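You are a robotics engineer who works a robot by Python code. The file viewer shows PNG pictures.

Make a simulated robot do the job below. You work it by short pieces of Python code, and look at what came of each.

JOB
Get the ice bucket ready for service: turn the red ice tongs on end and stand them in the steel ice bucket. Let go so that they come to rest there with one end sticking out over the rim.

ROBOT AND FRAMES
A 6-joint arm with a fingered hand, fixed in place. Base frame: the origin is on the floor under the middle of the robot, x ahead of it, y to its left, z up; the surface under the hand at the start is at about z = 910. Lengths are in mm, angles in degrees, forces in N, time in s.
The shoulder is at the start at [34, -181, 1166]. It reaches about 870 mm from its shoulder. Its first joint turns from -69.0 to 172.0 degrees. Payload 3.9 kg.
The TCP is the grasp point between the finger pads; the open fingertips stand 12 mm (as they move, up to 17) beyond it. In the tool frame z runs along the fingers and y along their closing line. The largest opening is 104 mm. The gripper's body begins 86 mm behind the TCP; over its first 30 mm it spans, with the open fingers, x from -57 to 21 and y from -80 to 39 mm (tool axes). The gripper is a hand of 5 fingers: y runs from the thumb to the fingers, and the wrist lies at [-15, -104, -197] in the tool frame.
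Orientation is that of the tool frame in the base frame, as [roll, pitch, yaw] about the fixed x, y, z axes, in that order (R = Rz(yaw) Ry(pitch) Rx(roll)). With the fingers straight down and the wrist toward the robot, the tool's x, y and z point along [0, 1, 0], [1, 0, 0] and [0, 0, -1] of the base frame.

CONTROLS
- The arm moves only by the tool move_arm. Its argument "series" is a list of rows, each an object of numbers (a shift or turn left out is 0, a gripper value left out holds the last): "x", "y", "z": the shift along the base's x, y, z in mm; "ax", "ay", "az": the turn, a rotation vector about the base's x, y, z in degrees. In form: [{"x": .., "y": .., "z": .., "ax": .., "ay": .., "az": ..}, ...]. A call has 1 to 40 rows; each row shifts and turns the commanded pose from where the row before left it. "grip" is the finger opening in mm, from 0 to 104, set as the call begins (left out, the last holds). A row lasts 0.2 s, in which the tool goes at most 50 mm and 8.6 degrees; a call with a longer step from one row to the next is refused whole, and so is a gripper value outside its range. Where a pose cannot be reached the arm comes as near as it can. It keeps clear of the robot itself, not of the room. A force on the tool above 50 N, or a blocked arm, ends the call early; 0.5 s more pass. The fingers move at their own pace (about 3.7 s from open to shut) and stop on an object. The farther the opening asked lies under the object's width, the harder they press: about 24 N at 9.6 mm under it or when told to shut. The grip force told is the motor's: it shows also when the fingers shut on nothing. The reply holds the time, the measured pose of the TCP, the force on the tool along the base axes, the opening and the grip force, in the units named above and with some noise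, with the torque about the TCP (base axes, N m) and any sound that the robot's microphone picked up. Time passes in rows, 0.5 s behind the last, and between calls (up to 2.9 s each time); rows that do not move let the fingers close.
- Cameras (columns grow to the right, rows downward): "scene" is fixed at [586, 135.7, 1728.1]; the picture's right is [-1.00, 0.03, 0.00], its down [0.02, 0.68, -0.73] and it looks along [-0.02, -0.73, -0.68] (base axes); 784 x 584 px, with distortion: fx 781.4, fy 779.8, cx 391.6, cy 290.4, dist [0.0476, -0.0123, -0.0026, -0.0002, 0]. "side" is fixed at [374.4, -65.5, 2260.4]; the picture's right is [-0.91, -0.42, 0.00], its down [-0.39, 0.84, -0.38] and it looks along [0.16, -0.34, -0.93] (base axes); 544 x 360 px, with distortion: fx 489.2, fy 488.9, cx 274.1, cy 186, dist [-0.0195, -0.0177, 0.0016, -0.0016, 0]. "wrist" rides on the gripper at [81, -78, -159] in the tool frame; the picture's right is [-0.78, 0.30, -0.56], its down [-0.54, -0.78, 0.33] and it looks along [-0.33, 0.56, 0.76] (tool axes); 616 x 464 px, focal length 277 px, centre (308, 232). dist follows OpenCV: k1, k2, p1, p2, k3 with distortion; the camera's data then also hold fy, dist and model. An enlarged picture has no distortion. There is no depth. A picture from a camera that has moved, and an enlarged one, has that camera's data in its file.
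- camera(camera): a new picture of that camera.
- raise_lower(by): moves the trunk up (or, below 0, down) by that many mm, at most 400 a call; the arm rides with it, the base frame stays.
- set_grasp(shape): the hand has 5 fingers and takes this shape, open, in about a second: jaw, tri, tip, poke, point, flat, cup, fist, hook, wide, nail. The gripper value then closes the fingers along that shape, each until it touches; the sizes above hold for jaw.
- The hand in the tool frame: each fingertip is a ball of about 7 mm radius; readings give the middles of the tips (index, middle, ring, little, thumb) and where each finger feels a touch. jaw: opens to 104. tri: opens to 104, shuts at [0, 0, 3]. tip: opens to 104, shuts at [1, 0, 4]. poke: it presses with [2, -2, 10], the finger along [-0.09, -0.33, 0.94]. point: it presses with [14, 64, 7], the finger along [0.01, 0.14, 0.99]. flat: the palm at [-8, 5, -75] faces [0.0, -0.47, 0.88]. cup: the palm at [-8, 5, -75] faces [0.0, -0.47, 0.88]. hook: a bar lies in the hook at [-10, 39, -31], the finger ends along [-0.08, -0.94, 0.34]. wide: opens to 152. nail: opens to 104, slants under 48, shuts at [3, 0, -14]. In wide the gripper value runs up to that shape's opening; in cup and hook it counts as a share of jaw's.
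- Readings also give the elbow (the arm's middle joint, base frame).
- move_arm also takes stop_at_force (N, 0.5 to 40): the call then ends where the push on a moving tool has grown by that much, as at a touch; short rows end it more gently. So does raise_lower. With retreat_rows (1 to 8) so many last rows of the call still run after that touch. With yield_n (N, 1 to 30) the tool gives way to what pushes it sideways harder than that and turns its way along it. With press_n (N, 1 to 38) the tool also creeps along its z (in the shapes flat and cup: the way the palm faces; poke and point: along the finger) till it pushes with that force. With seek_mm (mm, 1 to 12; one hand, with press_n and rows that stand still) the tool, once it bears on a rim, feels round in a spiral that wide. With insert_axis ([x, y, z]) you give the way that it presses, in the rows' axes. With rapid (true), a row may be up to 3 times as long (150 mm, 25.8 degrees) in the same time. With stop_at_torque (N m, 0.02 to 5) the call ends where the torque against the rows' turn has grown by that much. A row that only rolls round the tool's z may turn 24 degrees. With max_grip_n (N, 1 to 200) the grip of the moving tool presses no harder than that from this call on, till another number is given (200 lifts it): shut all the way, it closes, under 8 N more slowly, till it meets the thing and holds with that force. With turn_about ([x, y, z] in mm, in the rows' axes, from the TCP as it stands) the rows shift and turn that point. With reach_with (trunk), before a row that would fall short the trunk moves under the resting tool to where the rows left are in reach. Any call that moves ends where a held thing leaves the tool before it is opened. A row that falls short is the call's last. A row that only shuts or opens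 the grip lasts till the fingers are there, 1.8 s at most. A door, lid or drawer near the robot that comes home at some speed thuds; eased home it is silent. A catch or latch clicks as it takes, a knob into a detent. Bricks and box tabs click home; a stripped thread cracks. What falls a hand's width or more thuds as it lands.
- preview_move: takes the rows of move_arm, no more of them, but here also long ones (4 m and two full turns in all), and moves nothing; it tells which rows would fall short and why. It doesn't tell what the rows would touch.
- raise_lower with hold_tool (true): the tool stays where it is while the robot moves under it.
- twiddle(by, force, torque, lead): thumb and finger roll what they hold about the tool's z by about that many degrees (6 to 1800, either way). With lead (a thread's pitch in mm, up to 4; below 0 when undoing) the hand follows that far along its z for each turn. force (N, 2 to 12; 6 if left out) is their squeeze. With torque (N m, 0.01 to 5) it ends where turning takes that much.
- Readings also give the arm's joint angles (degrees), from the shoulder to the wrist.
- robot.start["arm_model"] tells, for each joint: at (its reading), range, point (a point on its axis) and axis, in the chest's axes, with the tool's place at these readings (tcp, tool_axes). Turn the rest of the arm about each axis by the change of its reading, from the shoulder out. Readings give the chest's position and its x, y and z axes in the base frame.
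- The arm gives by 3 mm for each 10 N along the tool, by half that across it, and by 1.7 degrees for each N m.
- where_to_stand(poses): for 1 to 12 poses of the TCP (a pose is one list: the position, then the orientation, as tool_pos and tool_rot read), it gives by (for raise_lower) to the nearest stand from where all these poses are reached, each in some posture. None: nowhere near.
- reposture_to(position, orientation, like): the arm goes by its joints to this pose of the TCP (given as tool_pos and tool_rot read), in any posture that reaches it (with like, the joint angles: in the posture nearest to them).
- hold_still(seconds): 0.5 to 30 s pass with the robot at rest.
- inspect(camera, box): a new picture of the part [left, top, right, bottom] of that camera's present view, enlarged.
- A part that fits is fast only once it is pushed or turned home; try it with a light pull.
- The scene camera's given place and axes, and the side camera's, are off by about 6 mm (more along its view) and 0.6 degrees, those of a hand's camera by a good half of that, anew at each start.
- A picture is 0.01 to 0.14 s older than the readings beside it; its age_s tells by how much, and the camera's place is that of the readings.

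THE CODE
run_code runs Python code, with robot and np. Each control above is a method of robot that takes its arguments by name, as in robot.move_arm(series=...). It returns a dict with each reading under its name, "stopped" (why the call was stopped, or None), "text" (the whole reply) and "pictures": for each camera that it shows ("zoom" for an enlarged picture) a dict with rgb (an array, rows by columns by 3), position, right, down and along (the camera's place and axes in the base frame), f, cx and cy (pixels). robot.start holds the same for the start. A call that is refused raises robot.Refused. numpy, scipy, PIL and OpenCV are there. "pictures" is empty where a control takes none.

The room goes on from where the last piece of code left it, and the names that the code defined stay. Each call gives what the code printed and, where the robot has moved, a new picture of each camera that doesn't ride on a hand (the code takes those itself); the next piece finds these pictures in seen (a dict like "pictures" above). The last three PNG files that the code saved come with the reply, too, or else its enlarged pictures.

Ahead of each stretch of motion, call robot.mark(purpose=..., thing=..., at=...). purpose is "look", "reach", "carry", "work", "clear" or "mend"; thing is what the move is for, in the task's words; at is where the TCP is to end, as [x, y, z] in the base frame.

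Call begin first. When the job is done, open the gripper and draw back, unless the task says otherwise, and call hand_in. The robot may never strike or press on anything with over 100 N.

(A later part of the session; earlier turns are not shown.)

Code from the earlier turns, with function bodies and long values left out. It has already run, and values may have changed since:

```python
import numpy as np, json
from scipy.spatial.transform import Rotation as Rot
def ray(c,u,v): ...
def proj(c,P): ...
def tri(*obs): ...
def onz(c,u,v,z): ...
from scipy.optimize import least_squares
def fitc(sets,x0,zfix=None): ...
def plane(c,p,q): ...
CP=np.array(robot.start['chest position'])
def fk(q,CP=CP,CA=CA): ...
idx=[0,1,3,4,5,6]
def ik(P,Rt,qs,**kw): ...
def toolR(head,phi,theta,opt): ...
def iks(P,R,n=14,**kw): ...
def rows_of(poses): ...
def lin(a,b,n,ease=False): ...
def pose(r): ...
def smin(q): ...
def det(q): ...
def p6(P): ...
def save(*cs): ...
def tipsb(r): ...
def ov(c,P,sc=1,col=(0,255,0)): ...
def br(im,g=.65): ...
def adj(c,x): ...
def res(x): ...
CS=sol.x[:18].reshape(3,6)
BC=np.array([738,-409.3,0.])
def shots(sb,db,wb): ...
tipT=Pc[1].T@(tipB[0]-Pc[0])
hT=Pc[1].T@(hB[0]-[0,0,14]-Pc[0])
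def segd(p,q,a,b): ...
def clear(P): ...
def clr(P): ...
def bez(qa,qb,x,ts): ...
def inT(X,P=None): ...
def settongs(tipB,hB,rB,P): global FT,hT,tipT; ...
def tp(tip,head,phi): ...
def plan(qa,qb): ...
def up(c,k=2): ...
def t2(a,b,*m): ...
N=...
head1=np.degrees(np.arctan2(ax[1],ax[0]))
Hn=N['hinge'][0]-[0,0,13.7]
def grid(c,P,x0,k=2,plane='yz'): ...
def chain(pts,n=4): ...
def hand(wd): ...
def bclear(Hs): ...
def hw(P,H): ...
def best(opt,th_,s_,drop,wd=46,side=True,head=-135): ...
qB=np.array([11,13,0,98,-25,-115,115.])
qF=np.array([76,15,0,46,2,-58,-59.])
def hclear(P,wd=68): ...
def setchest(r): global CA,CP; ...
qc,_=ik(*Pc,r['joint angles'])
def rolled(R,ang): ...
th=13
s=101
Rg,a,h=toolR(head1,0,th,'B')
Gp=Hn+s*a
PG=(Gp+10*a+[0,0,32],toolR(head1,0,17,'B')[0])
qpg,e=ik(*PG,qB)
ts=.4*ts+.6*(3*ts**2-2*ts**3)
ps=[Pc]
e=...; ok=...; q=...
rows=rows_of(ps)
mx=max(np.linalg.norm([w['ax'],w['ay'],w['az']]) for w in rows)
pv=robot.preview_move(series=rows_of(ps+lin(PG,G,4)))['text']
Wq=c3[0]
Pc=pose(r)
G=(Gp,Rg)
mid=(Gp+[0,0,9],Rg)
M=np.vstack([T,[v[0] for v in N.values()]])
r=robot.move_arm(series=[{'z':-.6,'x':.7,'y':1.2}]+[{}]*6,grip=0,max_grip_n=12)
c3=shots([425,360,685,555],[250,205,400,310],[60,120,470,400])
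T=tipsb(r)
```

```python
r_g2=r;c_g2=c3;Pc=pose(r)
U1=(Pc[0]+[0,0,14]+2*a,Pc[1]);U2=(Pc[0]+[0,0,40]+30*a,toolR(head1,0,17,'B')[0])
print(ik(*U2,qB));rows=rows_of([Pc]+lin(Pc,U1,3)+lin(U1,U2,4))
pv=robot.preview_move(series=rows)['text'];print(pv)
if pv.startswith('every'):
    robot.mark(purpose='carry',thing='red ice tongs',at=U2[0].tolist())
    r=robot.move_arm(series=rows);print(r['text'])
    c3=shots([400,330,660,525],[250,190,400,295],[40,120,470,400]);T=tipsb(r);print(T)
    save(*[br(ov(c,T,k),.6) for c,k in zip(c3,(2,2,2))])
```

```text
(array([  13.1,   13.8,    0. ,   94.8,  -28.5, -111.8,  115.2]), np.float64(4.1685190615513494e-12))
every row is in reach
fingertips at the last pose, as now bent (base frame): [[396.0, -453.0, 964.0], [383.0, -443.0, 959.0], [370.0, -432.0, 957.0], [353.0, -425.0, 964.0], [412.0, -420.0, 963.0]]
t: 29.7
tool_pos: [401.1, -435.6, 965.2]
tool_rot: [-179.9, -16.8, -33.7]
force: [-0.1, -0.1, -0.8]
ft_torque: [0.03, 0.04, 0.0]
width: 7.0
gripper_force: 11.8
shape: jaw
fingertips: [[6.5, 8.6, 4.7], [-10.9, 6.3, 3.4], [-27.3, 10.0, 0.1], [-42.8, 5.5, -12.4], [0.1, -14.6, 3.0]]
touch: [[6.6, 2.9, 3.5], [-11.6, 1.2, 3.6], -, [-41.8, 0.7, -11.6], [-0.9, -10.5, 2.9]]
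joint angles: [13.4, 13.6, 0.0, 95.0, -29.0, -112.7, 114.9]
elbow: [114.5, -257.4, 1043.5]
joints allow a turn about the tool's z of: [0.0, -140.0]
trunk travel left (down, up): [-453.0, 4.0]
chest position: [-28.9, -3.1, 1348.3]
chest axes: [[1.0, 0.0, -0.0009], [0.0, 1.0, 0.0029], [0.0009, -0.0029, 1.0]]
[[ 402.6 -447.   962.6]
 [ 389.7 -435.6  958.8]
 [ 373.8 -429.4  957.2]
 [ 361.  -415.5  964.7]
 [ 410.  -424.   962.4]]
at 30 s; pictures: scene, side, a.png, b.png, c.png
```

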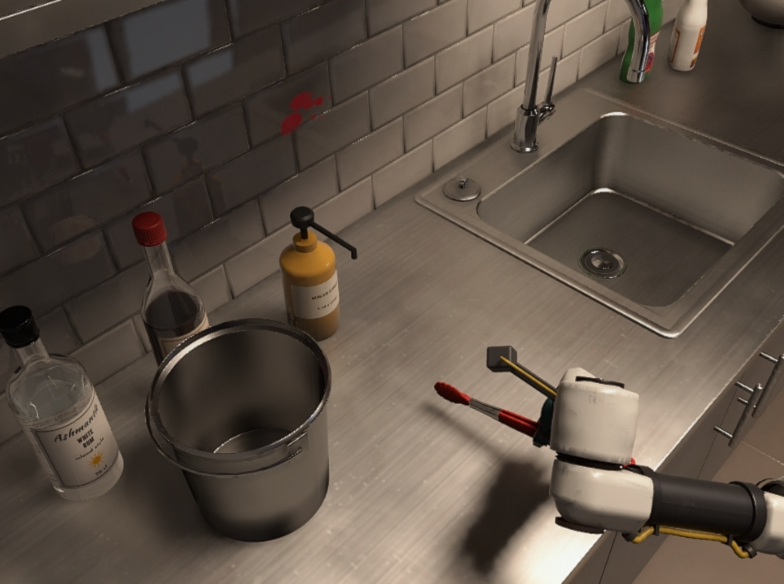

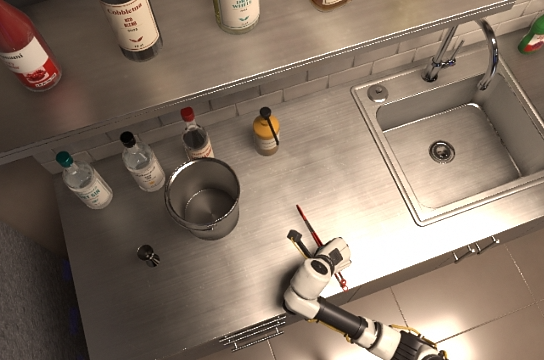

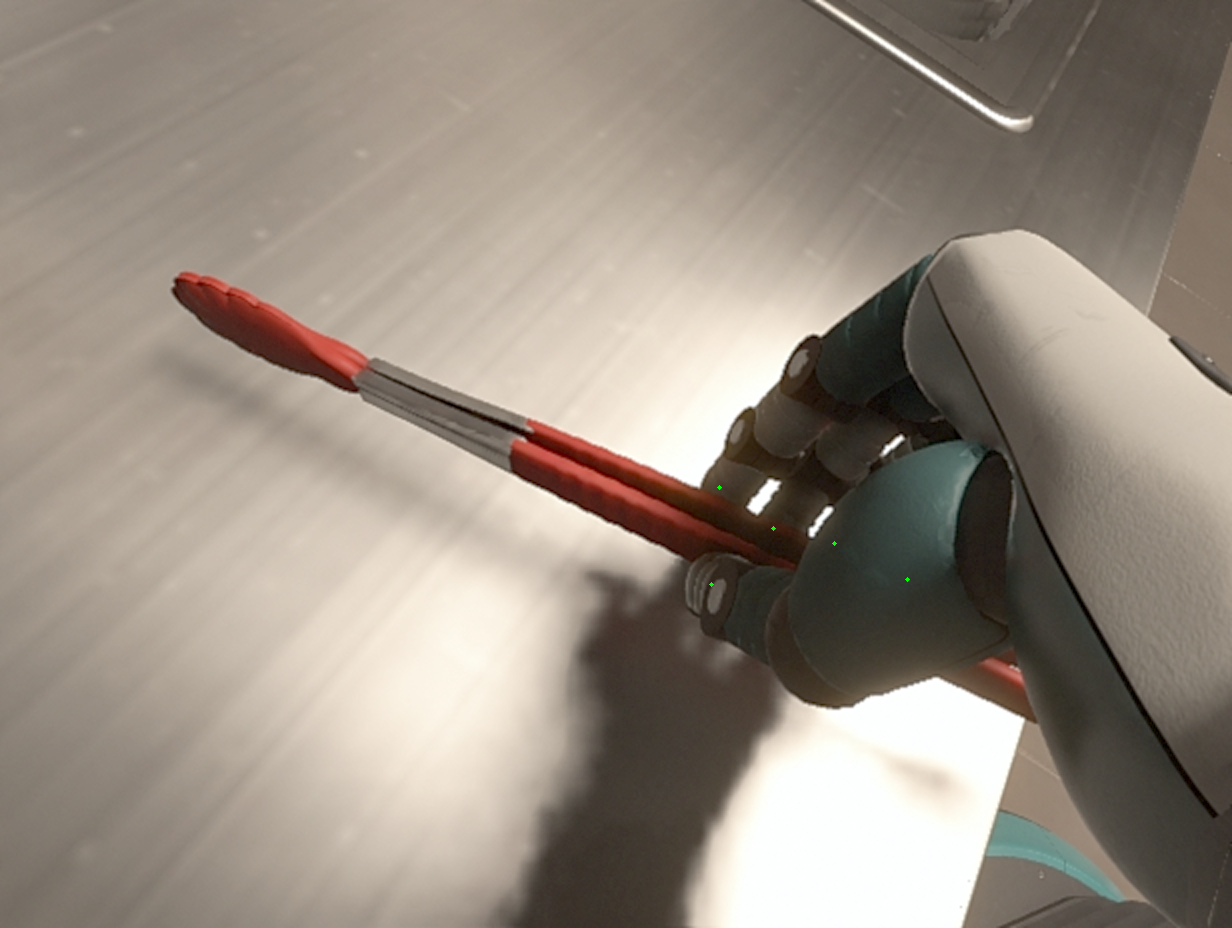

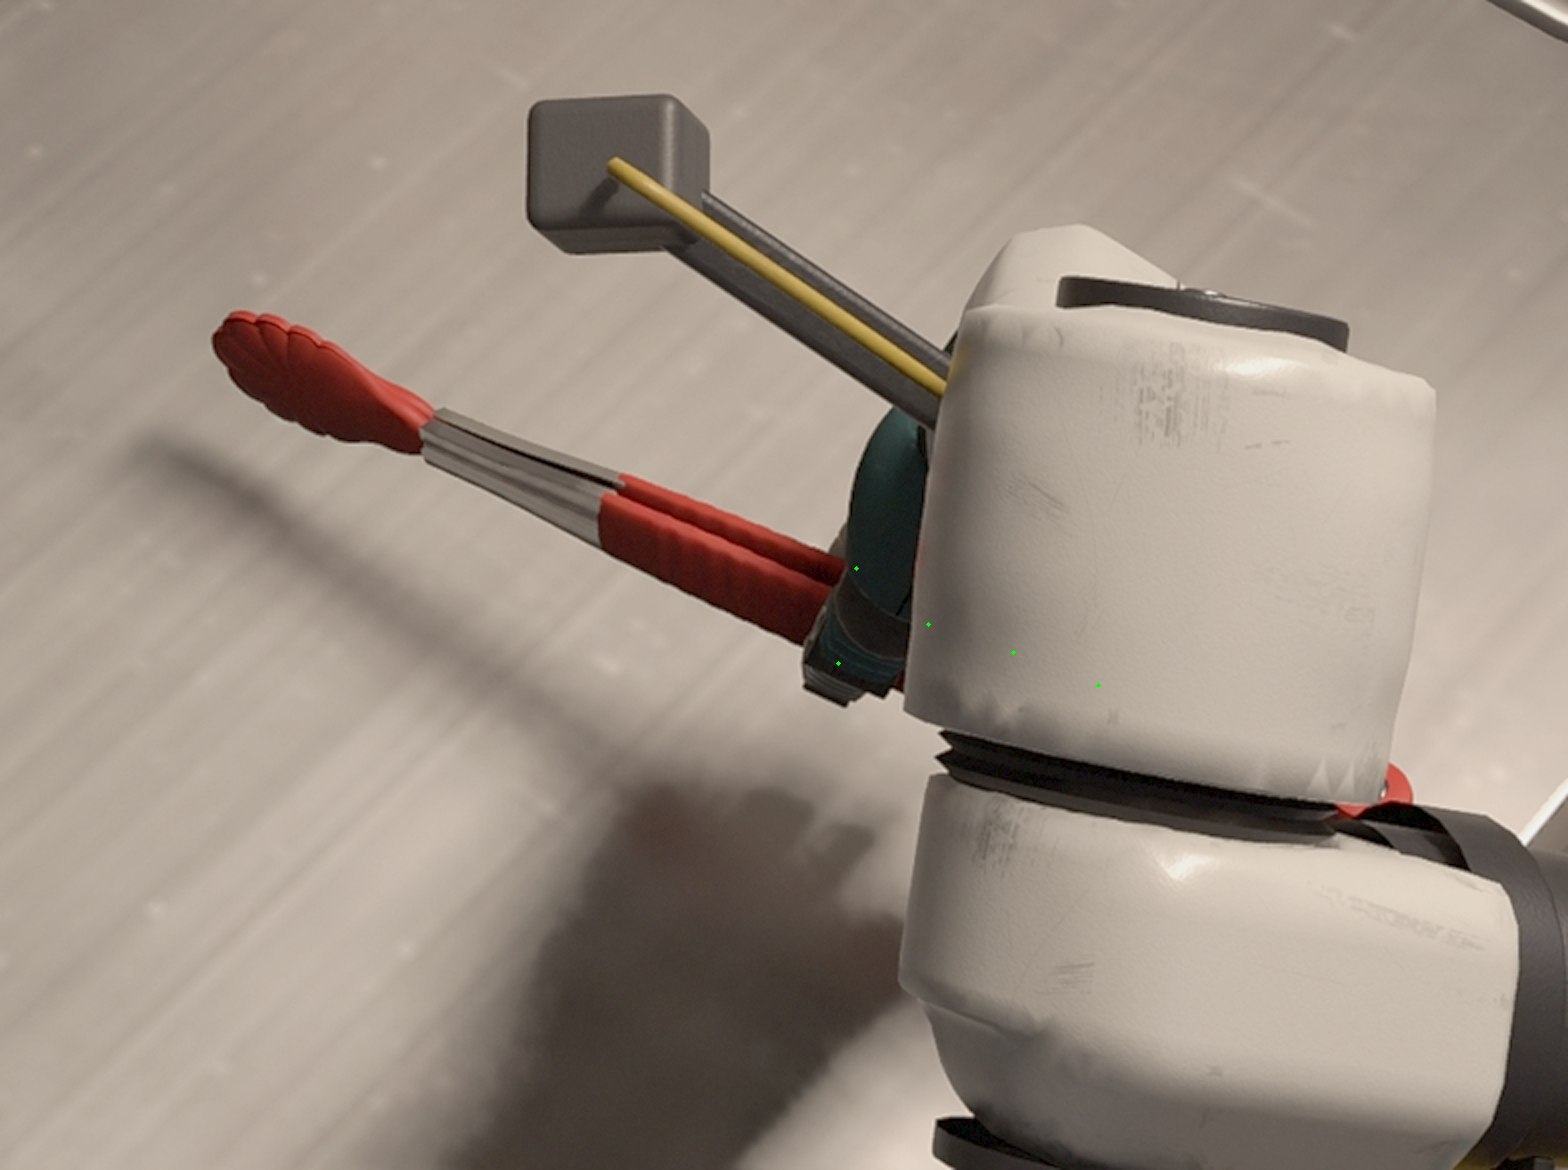

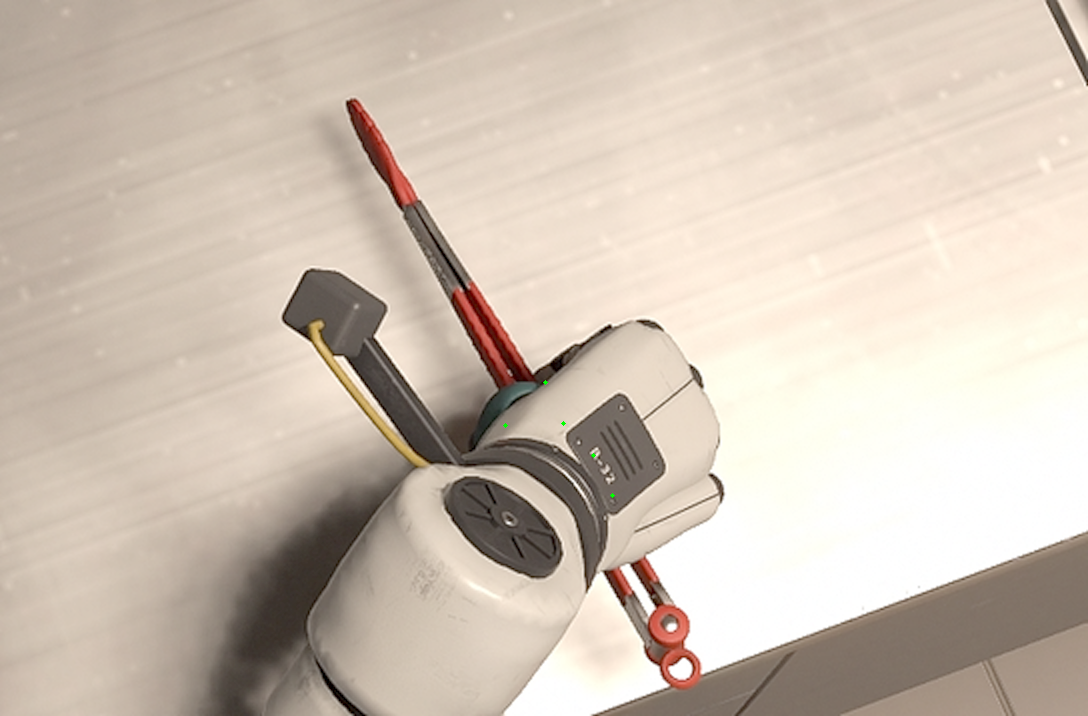

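```python
Pc=pose(r);c_l=c3;r_l=r;setchest(r)
tipB=tri((c3[1],214/2,338/2),(c3[2],351/2,100/2),(c3[0],174/2,284/2))
slv=tri((c3[1],616/2,488/2),(c3[2],467/2,287/2),(c3[0],525/2,433/2))
hB=tri((c3[1],1376/2,793/2),(c3[2],670/2,623/2))
for x in (tipB,slv,hB): print(x,inT(x[0]))
print(np.linalg.norm(tipB[0]-hB[0]))
o,d=ray(c3[2],680/2,667/2)
u=tipB[0]-(hB[0]-[0,0,13.7]);u/=np.linalg.norm(u);rz=(hB[0]-[0,0,13.7]-13*u)[2];rB=onz(c3[2],680/2,667/2,rz);print(rB,np.linalg.norm(rB-tipB[0]))
settongs(tipB[0],hB[0],rB,Pc);print(tipT,hT);print(np.round(FT,3).tolist())
for c in [[6.6, 2.9, 3.5], [-11.6, 1.2, 3.6], [-41.8, 0.7, -11.6], [-0.9, -10.5, 2.9]]: print(FT.T@(c-hT))
```

```text
(array([ 524.7, -532.2,  936.4]), array([0.9, 0.2, 0.8])) [141.4  11.9  72.8]
(array([ 446.7, -469.6,  960.3]), array([1.1, 0.7, 1.6])) [53.   3.  21.1]
(array([ 322.1, -372.5,  988.7]), array([0.3, 0.3])) [-89.6  -8.8 -51.6]
263.1880573340917
[ 312.1 -361.6  976.9] 275.5767485557981
[141.4  11.9  72.8] [-95.3 -11.1 -39.1]
[[0.901, 0.407, -0.151], [0.088, 0.17, 0.982], [0.425, -0.897, 0.117]]
[111.1   5.7   3.4]
[94.6 -2.1  4.5]
[60.9 -0.8  6.8]
[102.9   0.9  -8.7]
at 30 s; pictures: none, as the robot has not moved
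```

```python
def chestat(by):
    f=-by/181;return dict(CP=CP+f*np.array([25.5,0,-181]),CA=Rot.from_rotvec([0,5.25*f,0],degrees=True).as_matrix())
def fin(head,phi,rad,z=915):
    h_=np.array([np.cos(np.radians(head)),np.sin(np.radians(head)),0]);return tp(BC+h_*(-rad+176/np.tan(np.radians(phi)))+[0,0,z],head,phi)
for head in (105,120,135):
  for phi,rad in ((66,66),(72,66),(72,58),(77,58)):
    P=fin(head,phi,rad);o=[]
    for by in (0,-150):
        q,e=ik(*P,qF,**chestat(by));o.append((q[idx].round().tolist(),round(float(e))))
    print(head,phi,rad,P[0],hclear(P,10)[0],hclear(P,50)[0],o,robot.where_to_stand(poses=[p6(P)])['text'])
```

```text
105 66 66 [ 751.3 -454.7 1062.9] 9 5 [([72.0, 14.0, 11.0, 2.0, -31.0, -53.0], 5), ([75.0, 16.0, 44.0, 3.0, -63.0, -53.0], 0)] by: -300.0
105 72 66 [ 752.7 -459.9 1068.3] 6 3 [([72.0, 13.0, 10.0, -7.0, -27.0, -49.0], 2), ([72.0, 15.0, 47.0, -1.0, -60.0, -54.0], 0)] by: -300.0
105 72 58 [ 750.6 -452.2 1068.3] 14 9 [([67.0, 12.0, 19.0, -7.0, -32.0, -48.0], 0), ([71.0, 14.0, 49.0, -2.0, -62.0, -53.0], 0)] by: -300.0
105 77 58 [ 751.4 -455.1 1071.6] 13 8 [([64.0, 12.0, 23.0, -13.0, -30.0, -45.0], 0), ([69.0, 14.0, 51.0, -6.0, -59.0, -54.0], 0)] by: -300.0
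120 66 66 [ 762.6 -449.7 1062.9] 9 5 [([72.0, 17.0, 15.0, 26.0, -37.0, -83.0], 13), ([78.0, 19.0, 39.0, 19.0, -63.0, -72.0], 0)] by: None
120 72 66 [ 765.3 -454.4 1068.3] 6 3 [([72.0, 16.0, 15.0, 23.0, -32.0, -84.0], 8), ([74.0, 18.0, 45.0, 17.0, -61.0, -73.0], 0)] by: -300.0
120 72 58 [ 761.3 -447.4 1068.3] 14 9 [([72.0, 16.0, 15.0, 22.0, -33.0, -83.0], 2), ([73.0, 18.0, 49.0, 16.0, -63.0, -71.0], 0)] by: -300.0
120 77 58 [ 762.8 -450.1 1071.6] 13 8 [([66.0, 15.0, 24.0, 18.0, -33.0, -80.0], 0), ([70.0, 18.0, 53.0, 14.0, -61.0, -72.0], 0)] by: -300.0
135 66 66 [ 772.2 -441.9 1062.9] 9 5 [([72.0, 20.0, 18.0, 42.0, -44.0, -104.0], 28), ([91.0, 21.0, 17.0, 33.0, -60.0, -96.0], 4)] by: None
135 72 66 [ 776.  -445.8 1068.3] 6 3 [([71.0, 20.0, 18.0, 42.0, -41.0, -108.0], 22), ([83.0, 21.0, 31.0, 33.0, -62.0, -94.0], 0)] by: None
135 72 58 [ 770.4 -440.1 1068.3] 14 9 [([71.0, 19.0, 18.0, 42.0, -42.0, -107.0], 16), ([78.0, 21.0, 40.0, 32.0, -65.0, -91.0], 0)] by: None
135 77 58 [ 772.5 -442.2 1071.6] 13 8 [([71.0, 19.0, 18.0, 43.0, -39.0, -111.0], 10), ([74.0, 21.0, 47.0, 32.0, -63.0, -91.0], 0)] by: -300.0
at 30 s; pictures: scene, side
```

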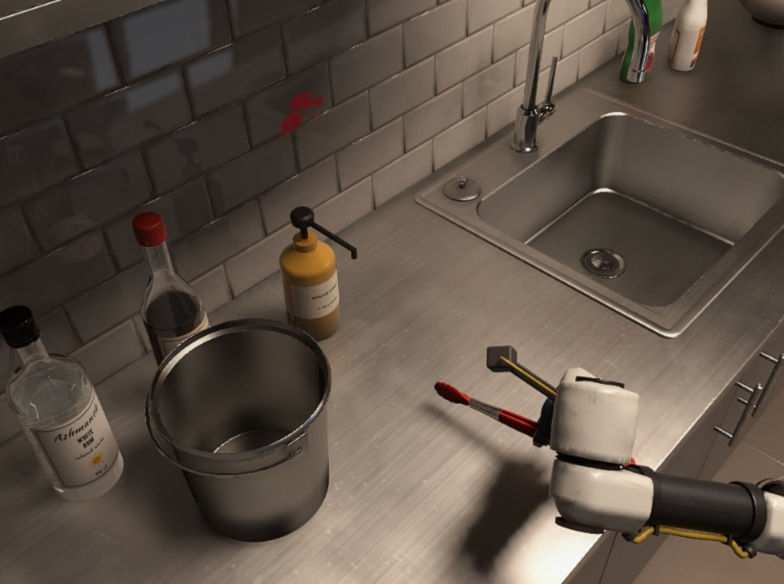

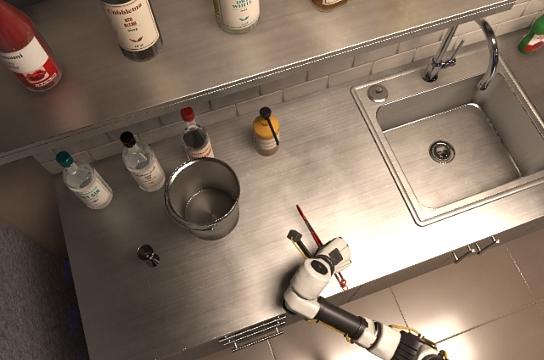

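```python
hd=105
FN=fin(hd,74,50);qf,e=ik(*FN,qF);print(FN[0],qf,e,hclear(FN,10),hclear(FN,52))
OV=tp([728,-410,1130],hd,86);qov,e=ik(*OV,qf);print(OV[0],qov,e,clear(OV))
qa,e=ik(*Pc,r['joint angles'])
def plan2(qa,qb):
    z0=clr(fk(qa)[:2])[0][2];ts=np.linspace(0,1,26);H=hand(10)
    def f(x):
        o=list(x*.15)
        for t_,q in zip(ts,bez(qa,qb,x,ts)):
            P=fk(q)[:2];t,db,ds=clr(P);edge=(P[0][:2]-[308,-372])@[.712,-.702]
            o+=[max(0,z0+min(200*t_,25+50*t_)-t[2]),max(0,38-db)*2,max(0,65-ds),max(0,-112-q[5])*5,max(0,t[2]-1138),max(0,45-bclear(hw(P,H)).min())*2,max(0,110+200*t_-edge)]
        return np.array(o)
    return least_squares(f,np.ones(12)*.1,max_nfev=80).x
xb=plan2(qa,qov);print(xb)
tt=np.linspace(0,1,201);PP=[fk(q)[:2] for q in bez(qa,qov,xb,tt)]
cost=np.r_[0,np.cumsum([max(np.linalg.norm([w['x'],w['y'],w['z']])/35,np.linalg.norm([w['ax'],w['ay'],w['az']])/8) for w in rows_of(PP)])]
wts=np.r_[.25,.5,.75,np.ones(24),.75,.5,.25];ts=np.interp(np.cumsum(wts)/wts.sum()*cost[-1],cost,tt)
ps=[Pc]
for q in bez(qa,qov,xb,ts):
    P=fk(q)[:2];ps.append(P);print(P[0],q[idx].round(),round(np.degrees(np.arcsin(-(P[1]@FT[:,0])[2]))),hclear(P,10)[0],clear(P))
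rows=rows_of(ps);print(max(np.linalg.norm([w['x'],w['y'],w['z']]) for w in rows),max(np.linalg.norm([w['ax'],w['ay'],w['az']]) for w in rows))
print(robot.preview_move(series=rows_of(ps+lin(OV,FN,8)))['text'])
```

```text
[ 748.9 -445.7 1069.8] [ 62.9  11.7   0.   26.8  -9.1 -34.5 -46.8] 9.721951700669532e-13 (21, 192, 1054) (15, 174, 1053)
[ 730.5 -415.  1289.4] [ 66.4   7.7   0.   57.1 -17.1 -62.4 -55.8] 1.6202462115624244e-12 {'tip': [728.0, -410.0, 1130.0], 'bucket': 87, 'syr': 233, 'gren': 128, 'cam': (1302, 183), 'wr': (1406, 177)}
[ 14.2  18.5   9.  -10.1   3.9   5.9   4.8   7.5   2.   -0.7   2.7   3.9]
[ 405.5 -438.1  970.3] [  14.   15.   95.  -28. -112.  114.] 8 155 {'tip': [531.0, -533.0, 943.0], 'bucket': 152, 'syr': 180, 'gren': 270, 'cam': (1146, 191), 'wr': (1154, 297)}
[ 414.2 -443.   980.7] [  15.   15.   95.  -28. -111.  112.] 7 154 {'tip': [542.0, -535.0, 955.0], 'bucket': 142, 'syr': 171, 'gren': 258, 'cam': (1156, 186), 'wr': (1163, 292)}
[ 426.9 -450.3  996.6] [  17.   16.   94.  -28. -110.  109.] 6 153 {'tip': [559.0, -536.0, 973.0], 'bucket': 129, 'syr': 157, 'gren': 241, 'cam': (1171, 179), 'wr': (1176, 285)}
[ 443.3 -459.5 1018.3] [  19.   17.   94.  -29. -108.  105.] 5 156 {'tip': [581.0, -538.0, 998.0], 'bucket': 113, 'syr': 130, 'gren': 219, 'cam': (1192, 170), 'wr': (1194, 276)}
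[ 459.  -468.4 1040.8] [  22.   18.   93.  -29. -107.  100.] 5 161 {'tip': [602.0, -538.0, 1023.0], 'bucket': 97, 'syr': 107, 'gren': 199, 'cam': (1212, 162), 'wr': (1212, 267)}
[ 474.1 -476.9 1063.8] [  24.   19.   93.  -29. -105.   95.] 4 160 {'tip': [621.0, -536.0, 1047.0], 'bucket': 82, 'syr': 92, 'gren': 179, 'cam': (1232, 155), 'wr': (1231, 259)}
[ 488.8 -484.9 1087.2] [  27.   20.   92.  -30. -103.   90.] 4 149 {'tip': [640.0, -533.0, 1070.0], 'bucket': 68, 'syr': 87, 'gren': 160, 'cam': (1251, 149), 'wr': (1250, 251)}
[ 503.2 -492.4 1110.9] [  30.   21.   91.  -30. -100.   83.] 5 140 {'tip': [657.0, -528.0, 1091.0], 'bucket': 53, 'syr': 92, 'gren': 143, 'cam': (1270, 144), 'wr': (1269, 242)}
[ 517.4 -499.1 1134.3] [ 33.  22.  89. -29. -98.  76.] 7 134 {'tip': [673.0, -521.0, 1110.0], 'bucket': 41, 'syr': 101, 'gren': 128, 'cam': (1287, 140), 'wr': (1289, 234)}
[ 530.1 -504.  1154.3] [ 36.  22.  88. -29. -96.  68.] 9 132 {'tip': [686.0, -512.0, 1123.0], 'bucket': 38, 'syr': 112, 'gren': 117, 'cam': (1300, 138), 'wr': (1305, 226)}
[ 541.6 -507.4 1170.9] [ 39.  22.  86. -29. -93.  61.] 12 132 {'tip': [696.0, -503.0, 1132.0], 'bucket': 39, 'syr': 121, 'gren': 109, 'cam': (1309, 136), 'wr': (1320, 219)}
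[ 552.3 -509.4 1184.6] [ 41.  22.  85. -28. -91.  54.] 15 133 {'tip': [703.0, -493.0, 1136.0], 'bucket': 41, 'syr': 129, 'gren': 105, 'cam': (1316, 137), 'wr': (1331, 213)}
[ 562.6 -510.1 1195.8] [ 43.  22.  83. -28. -89.  47.] 19 135 {'tip': [709.0, -483.0, 1138.0], 'bucket': 44, 'syr': 136, 'gren': 104, 'cam': (1319, 138), 'wr': (1341, 207)}
[ 572.7 -509.7 1205. ] [ 45.  21.  82. -27. -87.  40.] 23 135 {'tip': [712.0, -472.0, 1137.0], 'bucket': 48, 'syr': 143, 'gren': 106, 'cam': (1321, 140), 'wr': (1350, 202)}
[ 582.7 -508.3 1212.6] [ 47.  21.  80. -26. -85.  33.] 27 136 {'tip': [714.0, -462.0, 1135.0], 'bucket': 51, 'syr': 149, 'gren': 109, 'cam': (1321, 143), 'wr': (1357, 197)}
[ 592.8 -505.9 1218.8] [ 49.  20.  78. -26. -83.  26.] 31 135 {'tip': [715.0, -453.0, 1132.0], 'bucket': 54, 'syr': 155, 'gren': 114, 'cam': (1320, 146), 'wr': (1363, 192)}
[ 603.  -502.6 1224.2] [ 51.  19.  76. -25. -81.  20.] 35 135 {'tip': [715.0, -444.0, 1127.0], 'bucket': 56, 'syr': 161, 'gren': 119, 'cam': (1319, 150), 'wr': (1368, 188)}
[ 613.4 -498.5 1228.8] [ 52.  19.  75. -24. -79.  13.] 40 134 {'tip': [715.0, -435.0, 1123.0], 'bucket': 57, 'syr': 167, 'gren': 125, 'cam': (1316, 154), 'wr': (1372, 185)}
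[ 624.  -493.5 1233. ] [ 54.  18.  73. -23. -78.   6.] 44 134 {'tip': [713.0, -427.0, 1119.0], 'bucket': 58, 'syr': 173, 'gren': 131, 'cam': (1313, 158), 'wr': (1375, 182)}
[ 634.8 -487.8 1236.9] [ 55.  17.  71. -23. -76.  -0.] 48 134 {'tip': [712.0, -421.0, 1115.0], 'bucket': 59, 'syr': 180, 'gren': 137, 'cam': (1310, 163), 'wr': (1378, 179)}
[ 645.8 -481.3 1240.9] [ 56.  16.  70. -22. -74.  -7.] 52 135 {'tip': [711.0, -415.0, 1111.0], 'bucket': 61, 'syr': 187, 'gren': 141, 'cam': (1307, 167), 'wr': (1381, 177)}
[ 657.  -474.2 1245. ] [ 58.  15.  68. -21. -73. -13.] 57 137 {'tip': [710.0, -411.0, 1109.0], 'bucket': 62, 'syr': 195, 'gren': 144, 'cam': (1304, 171), 'wr': (1384, 175)}
[ 668.3 -466.4 1249.5] [ 59.  14.  66. -20. -71. -20.] 61 141 {'tip': [710.0, -408.0, 1107.0], 'bucket': 63, 'syr': 203, 'gren': 144, 'cam': (1302, 175), 'wr': (1386, 174)}
[ 679.7 -458.  1254.6] [ 60.  13.  64. -20. -69. -26.] 66 147 {'tip': [711.0, -406.0, 1107.0], 'bucket': 64, 'syr': 211, 'gren': 140, 'cam': (1300, 178), 'wr': (1389, 173)}
[ 691.1 -449.2 1260.5] [ 62.  11.  63. -19. -68. -33.] 70 154 {'tip': [712.0, -405.0, 1109.0], 'bucket': 65, 'syr': 219, 'gren': 136, 'cam': (1299, 181), 'wr': (1392, 173)}
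[ 702.6 -439.8 1267.3] [ 63.  10.  61. -18. -66. -39.] 75 163 {'tip': [715.0, -405.0, 1112.0], 'bucket': 69, 'syr': 225, 'gren': 133, 'cam': (1298, 183), 'wr': (1395, 174)}
[ 713.9 -430.1 1275.1] [ 64.   9.  59. -18. -65. -46.] 79 175 {'tip': [719.0, -406.0, 1118.0], 'bucket': 75, 'syr': 230, 'gren': 131, 'cam': (1299, 184), 'wr': (1399, 175)}
[ 722.3 -422.6 1281.9] [ 65.   9.  58. -17. -64. -51.] 83 185 {'tip': [723.0, -408.0, 1123.0], 'bucket': 80, 'syr': 231, 'gren': 130, 'cam': (1300, 184), 'wr': (1403, 176)}
[ 727.8 -417.5 1286.8] [ 66.   8.  57. -17. -63. -54.] 85 192 {'tip': [726.0, -409.0, 1128.0], 'bucket': 85, 'syr': 232, 'gren': 129, 'cam': (1301, 184), 'wr': (1405, 176)}
[ 730.5 -415.  1289.4] [ 66.   8.  57. -17. -62. -56.] 86 196 {'tip': [728.0, -410.0, 1130.0], 'bucket': 87, 'syr': 233, 'gren': 128, 'cam': (1302, 183), 'wr': (1406, 177)}
28.79089072028712 6.579872879509824
every row is in reach
fingertips at the last pose, as now bent (base frame): [[755.0, -440.0, 1061.0], [759.0, -450.0, 1076.0], [766.0, -456.0, 1089.0], [763.0, -459.0, 1109.0], [736.0, -453.0, 1068.0]]
at 30 s; pictures: scene, side
```

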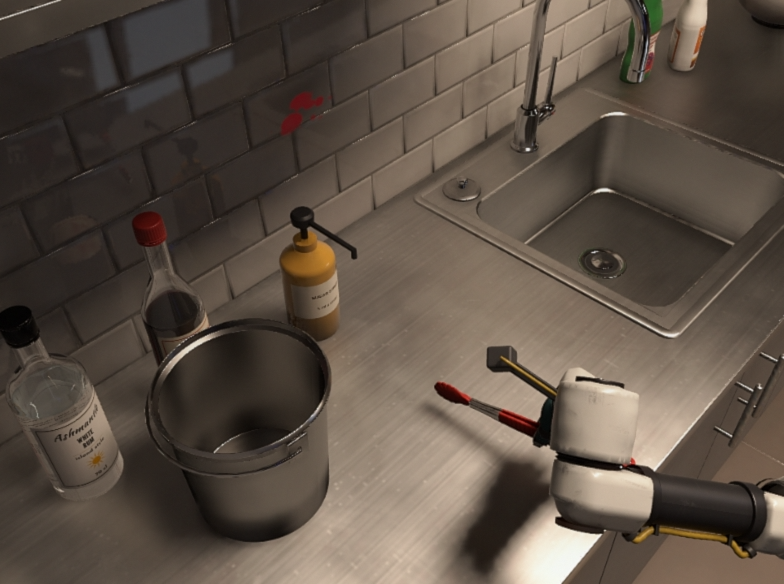

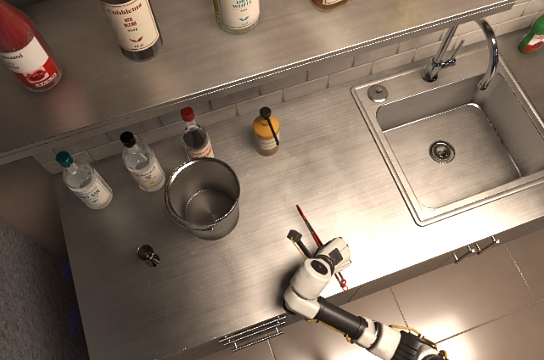

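```python
r=robot.hold_still(seconds=1.0);print(r['text'])
cw=adj(robot.inspect(camera='wrist',box=[40,120,470,400])['pictures']['zoom'],CS[2])
def redtip(c):
    im=c['rgb'].astype(int);m=(im[...,0]>2.2*im[...,1])&(im[...,0]>50);v,u=np.nonzero(m);k=u<u.min()+15;return u.min(),v[k].mean()
print(redtip(c_l[0]),redtip(cw))
def tclr(P,dr):
    Rd=Rot.from_rotvec([0,-dr,0],degrees=True).as_matrix();p,R=P
    U=p+(np.array([tipT+(hT-tipT)*k for k in np.linspace(0,1,30)])@Rd.T)@R.T
    return np.hypot(np.hypot(*(U-BC)[:,:2].T)-90,np.maximum(U[:,2]-1095,0)).min()
def plan2(qa,qb):
    z0=clr(fk(qa)[:2])[0][2];ts=np.linspace(0,1,34);H=hand(10)
    def f(x):
        o=list(x*.3)
        for t_,q in zip(ts,bez(qa,qb,x,ts)):
            P=fk(q)[:2];t,db,ds=clr(P)
            o+=[max(0,z0+min(200*t_,25+50*t_)-t[2]),max(0,50-db)*2,max(0,30-tclr(P,15))*2,max(0,75-ds),max(0,-112-q[5])*5,.3*max(0,t[2]-1150)]
        return np.array(o)
    return least_squares(f,xb*1.4,max_nfev=60).x
xb=plan2(qa,qov);print(xb)
tt=np.linspace(0,1,201);PP=[fk(q)[:2] for q in bez(qa,qov,xb,tt)]
cost=np.r_[0,np.cumsum([max(np.linalg.norm([w['x'],w['y'],w['z']])/35,np.linalg.norm([w['ax'],w['ay'],w['az']])/8) for w in rows_of(PP)])]
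wts=np.r_[.25,.5,.75,np.ones(24),.75,.5,.25];ts=np.interp(np.cumsum(wts)/wts.sum()*cost[-1],cost,tt)
ps=[Pc]
for q in bez(qa,qov,xb,ts):
    P=fk(q)[:2];ps.append(P);print(P[0],q[idx].round(),round(np.degrees(np.arcsin(-(P[1]@FT[:,0])[2]))),hclear(P,10)[:2],round(tclr(P,15)),clear(P))
rows=rows_of(ps)
print(robot.preview_move(series=rows_of(ps+lin(OV,FN,8)))['text'])
```

```text
t: 30.7
tool_pos: [400.8, -435.4, 965.0]
tool_rot: [180.0, -16.7, -33.5]
force: [0.6, 0.2, -1.1]
mean force: [0.21, -0.25, -1.25]
ft_torque: [0.01, 0.05, -0.02]
width: 6.7
gripper_force: 12.0
shape: jaw
fingertips: [[6.5, 8.6, 4.7], [-10.9, 6.3, 3.4], [-26.4, 8.7, -0.7], [-42.8, 5.5, -12.4], [0.1, -14.6, 3.0]]
touch: [[7.4, 2.9, 4.4], [-11.5, 2.2, 2.8], -, [-43.0, 0.2, -12.1], [-0.2, -10.2, 3.2]]
joint angles: [13.4, 13.5, 0.0, 95.0, -29.0, -112.7, 114.9]
elbow: [114.5, -257.4, 1043.5]
trunk travel left (down, up): [-453.0, 4.0]
chest position: [-29.0, -3.0, 1348.3]
chest axes: [[1.0, 0.0, -0.0008], [0.0, 1.0, 0.0028], [0.0008, -0.0028, 1.0]]
(np.int64(89), np.float64(141.70542635658916)) (np.int64(87), np.float64(142.6605504587156))
[ 13.   20.2   7.5 -10.    1.5   3.3   8.7   9.1   5.1  -4.7   1.4   1.8]
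[ 405.2 -438.4  970.3] [  14.   15.   95.  -28. -112.  114.] 8 (155, 255) 158 {'tip': [530.0, -533.0, 942.0], 'bucket': 152, 'syr': 180, 'gren': 270, 'cam': (1146, 191), 'wr': (1154, 297)}
[ 413.4 -444.   980.6] [  15.   15.   94.  -28. -111.  112.] 8 (153, 253) 150 {'tip': [541.0, -535.0, 954.0], 'bucket': 144, 'syr': 171, 'gren': 259, 'cam': (1156, 185), 'wr': (1163, 292)}
[ 425.2 -452.1  996.4] [  17.   16.   94.  -28. -110.  109.] 7 (152, 252) 138 {'tip': [557.0, -538.0, 972.0], 'bucket': 132, 'syr': 158, 'gren': 243, 'cam': (1170, 178), 'wr': (1176, 284)}
[ 440.4 -462.6 1018.2] [  19.   18.   94.  -29. -109.  104.] 6 (154, 230) 124 {'tip': [578.0, -541.0, 996.0], 'bucket': 117, 'syr': 131, 'gren': 222, 'cam': (1190, 169), 'wr': (1194, 275)}
[ 455.  -472.6 1040.6] [  22.   19.   93.  -29. -107.   99.] 6 (159, 208) 112 {'tip': [597.0, -542.0, 1020.0], 'bucket': 103, 'syr': 107, 'gren': 203, 'cam': (1210, 160), 'wr': (1212, 265)}
[ 468.9 -482.1 1063.6] [  24.   20.   92.  -30. -105.   94.] 5 (166, 187) 100 {'tip': [615.0, -542.0, 1043.0], 'bucket': 91, 'syr': 89, 'gren': 185, 'cam': (1230, 153), 'wr': (1231, 257)}
[ 482.2 -491.  1087.2] [  27.   21.   91.  -30. -104.   88.] 6 (156, 167) 89 {'tip': [632.0, -540.0, 1065.0], 'bucket': 78, 'syr': 80, 'gren': 168, 'cam': (1249, 147), 'wr': (1250, 248)}
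[ 495.2 -499.4 1111.2] [  30.   22.   90.  -30. -102.   82.] 7 (149, 151) 79 {'tip': [648.0, -537.0, 1087.0], 'bucket': 66, 'syr': 81, 'gren': 152, 'cam': (1267, 141), 'wr': (1270, 240)}
[ 508.  -507.  1135.5] [ 33.  22.  89. -30. -99.  75.] 8 (145, 140) 70 {'tip': [663.0, -532.0, 1106.0], 'bucket': 55, 'syr': 89, 'gren': 138, 'cam': (1285, 137), 'wr': (1290, 232)}
[ 520.  -513.2 1158.1] [ 36.  23.  88. -30. -97.  67.] 11 (145, 134) 60 {'tip': [675.0, -526.0, 1122.0], 'bucket': 50, 'syr': 99, 'gren': 126, 'cam': (1300, 134), 'wr': (1309, 224)}
[ 530.9 -517.7 1177.7] [ 39.  23.  87. -30. -95.  60.] 14 (148, 134) 52 {'tip': [684.0, -518.0, 1134.0], 'bucket': 50, 'syr': 110, 'gren': 118, 'cam': (1312, 133), 'wr': (1325, 217)}
[ 541.2 -520.6 1194.5] [ 41.  23.  85. -29. -92.  52.] 17 (151, 137) 46 {'tip': [691.0, -509.0, 1142.0], 'bucket': 51, 'syr': 120, 'gren': 112, 'cam': (1321, 134), 'wr': (1339, 212)}
[ 551.1 -522.2 1208.8] [ 44.  23.  84. -29. -90.  45.] 21 (155, 142) 42 {'tip': [697.0, -501.0, 1147.0], 'bucket': 53, 'syr': 129, 'gren': 109, 'cam': (1327, 135), 'wr': (1352, 206)}
[ 561.  -522.5 1221.1] [ 46.  23.  82. -28. -88.  38.] 24 (158, 147) 38 {'tip': [700.0, -492.0, 1150.0], 'bucket': 55, 'syr': 138, 'gren': 109, 'cam': (1332, 137), 'wr': (1362, 202)}
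[ 571.  -521.6 1231.5] [ 48.  22.  81. -28. -86.  31.] 28 (161, 153) 36 {'tip': [703.0, -483.0, 1151.0], 'bucket': 56, 'syr': 146, 'gren': 110, 'cam': (1334, 140), 'wr': (1371, 197)}
[ 581.2 -519.6 1240.4] [ 50.  21.  79. -27. -84.  24.] 32 (163, 160) 33 {'tip': [704.0, -474.0, 1150.0], 'bucket': 58, 'syr': 153, 'gren': 112, 'cam': (1335, 144), 'wr': (1379, 193)}
[ 591.7 -516.6 1248. ] [ 52.  21.  77. -27. -82.  18.] 37 (164, 166) 31 {'tip': [705.0, -465.0, 1148.0], 'bucket': 59, 'syr': 160, 'gren': 116, 'cam': (1335, 148), 'wr': (1386, 190)}
[ 602.5 -512.5 1254.6] [ 54.  20.  76. -26. -81.  11.] 41 (165, 173) 30 {'tip': [705.0, -457.0, 1146.0], 'bucket': 60, 'syr': 167, 'gren': 120, 'cam': (1334, 152), 'wr': (1391, 187)}
[ 613.6 -507.5 1260.2] [ 55.  19.  74. -25. -79.   5.] 45 (165, 181) 30 {'tip': [705.0, -449.0, 1143.0], 'bucket': 62, 'syr': 174, 'gren': 124, 'cam': (1332, 156), 'wr': (1395, 184)}
[ 625.1 -501.5 1265.1] [ 57.  18.  72. -24. -77.  -2.] 49 (165, 188) 31 {'tip': [705.0, -442.0, 1140.0], 'bucket': 63, 'syr': 181, 'gren': 128, 'cam': (1329, 161), 'wr': (1399, 181)}
[ 636.9 -494.5 1269.3] [ 58.  17.  71. -24. -75.  -8.] 54 (166, 195) 32 {'tip': [705.0, -436.0, 1138.0], 'bucket': 64, 'syr': 187, 'gren': 132, 'cam': (1327, 165), 'wr': (1402, 179)}
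[ 649.  -486.7 1273. ] [ 59.  16.  69. -23. -73. -15.] 58 (166, 202) 35 {'tip': [706.0, -431.0, 1135.0], 'bucket': 65, 'syr': 194, 'gren': 135, 'cam': (1323, 169), 'wr': (1404, 178)}
[ 661.3 -477.9 1276.2] [ 60.  14.  67. -22. -72. -21.] 62 (168, 211) 38 {'tip': [707.0, -426.0, 1132.0], 'bucket': 66, 'syr': 201, 'gren': 137, 'cam': (1320, 173), 'wr': (1406, 176)}
[ 673.8 -468.3 1279.1] [ 62.  13.  65. -21. -70. -27.] 67 (171, 221) 42 {'tip': [708.0, -422.0, 1131.0], 'bucket': 68, 'syr': 208, 'gren': 137, 'cam': (1317, 176), 'wr': (1407, 175)}
[ 686.5 -457.8 1281.8] [ 63.  12.  64. -20. -68. -34.] 71 (174, 232) 47 {'tip': [711.0, -418.0, 1129.0], 'bucket': 70, 'syr': 214, 'gren': 134, 'cam': (1313, 179), 'wr': (1407, 175)}
[ 699.1 -446.5 1284.1] [ 64.  11.  62. -19. -67. -40.] 75 (179, 244) 52 {'tip': [714.0, -415.0, 1128.0], 'bucket': 74, 'syr': 220, 'gren': 132, 'cam': (1310, 181), 'wr': (1408, 175)}
[ 711.8 -434.4 1286.3] [ 65.  10.  60. -18. -65. -46.] 80 (185, 256) 58 {'tip': [719.0, -413.0, 1128.0], 'bucket': 78, 'syr': 226, 'gren': 130, 'cam': (1307, 182), 'wr': (1407, 175)}
[ 721.2 -424.9 1287.9] [ 66.   9.  58. -18. -64. -51.] 83 (190, 267) 61 {'tip': [723.0, -411.0, 1129.0], 'bucket': 82, 'syr': 229, 'gren': 129, 'cam': (1304, 183), 'wr': (1407, 176)}
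[ 727.4 -418.3 1288.9] [ 66.   8.  58. -17. -63. -54.] 85 (194, 274) 63 {'tip': [726.0, -410.0, 1130.0], 'bucket': 86, 'syr': 231, 'gren': 128, 'cam': (1303, 183), 'wr': (1406, 177)}
[ 730.5 -415.  1289.4] [ 66.   8.  57. -17. -62. -56.] 86 (196, 277) 64 {'tip': [728.0, -410.0, 1130.0], 'bucket': 87, 'syr': 233, 'gren': 128, 'cam': (1302, 183), 'wr': (1406, 177)}
every row is in reach
fingertips at the last pose, as now bent (base frame): [[755.0, -440.0, 1061.0], [759.0, -450.0, 1075.0], [765.0, -456.0, 1089.0], [763.0, -459.0, 1109.0], [736.0, -453.0, 1068.0]]
at 31 s; pictures: scene, side, 139_zoom.png
```

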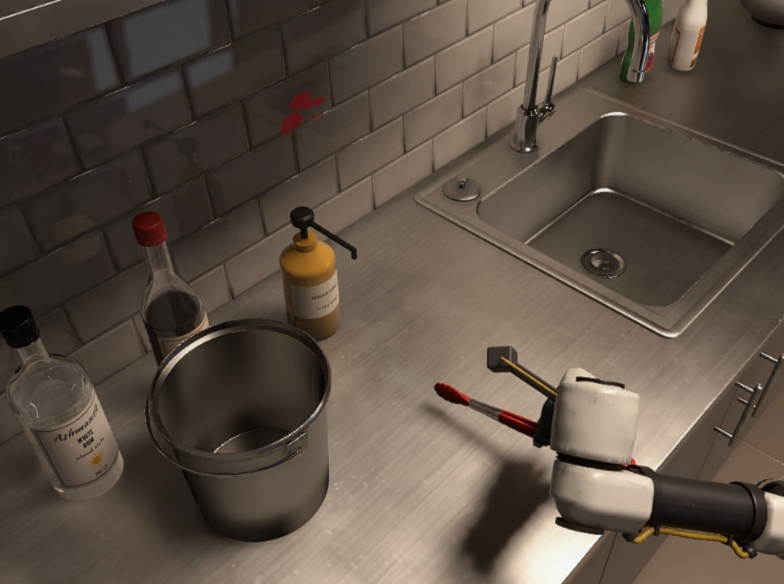

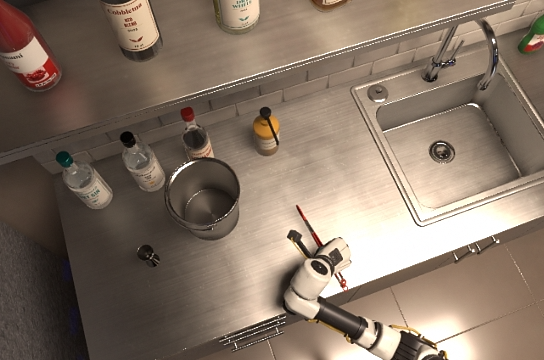

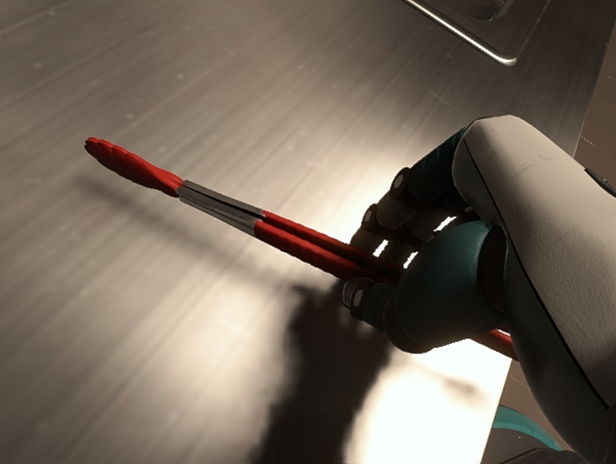

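```python
robot.mark(purpose='carry',thing='red ice tongs',at=OV[0].tolist())
r=robot.move_arm(series=rows);print(r['text'])
c3=shots([60,90,480,500],[100,90,330,250],[0,100,470,420]);T=tipsb(r)
P=pose(r);M=np.array([tipT,hT])@P[1].T+P[0]
an=np.radians(np.arange(0,360,20));RIM=BC+np.c_[95*np.cos(an),95*np.sin(an),1095+0*an]
save(*[br(ov(c,np.vstack([M,RIM]),k)) for c,k in zip(c3,(2,2,2))])
```

```text
t: 37.1
tool_pos: [730.5, -415.8, 1287.3]
tool_rot: [-171.0, 60.2, 123.0]
force: [0.5, -0.1, -2.1]
ft_torque: [-0.01, -0.01, -0.04]
width: 6.4
gripper_force: 11.7
shape: jaw
fingertips: [[7.2, 7.4, 4.8], [-10.9, 6.3, 3.4], [-27.2, 7.8, 0.3], [-43.1, 6.5, -12.0], [0.2, -14.7, 2.2]]
touch: [[6.7, 2.6, 3.8], [-11.3, 1.9, 3.2], -, -, [0.4, -9.3, 2.8]]
joint angles: [66.2, 7.2, 0.0, 57.9, -17.6, -63.1, -55.8]
elbow: [323.6, -222.4, 1245.2]
joints allow a turn about the tool's z of: [100.0, -40.0]
trunk travel left (down, up): [-453.0, 4.0]
chest position: [-28.2, -3.5, 1349.6]
chest axes: [[1.0, 0.0, -0.0025], [0.0, 1.0, 0.0026], [0.0025, -0.0026, 1.0]]
at 37 s; pictures: scene, side, a.png, b.png, c.png
```

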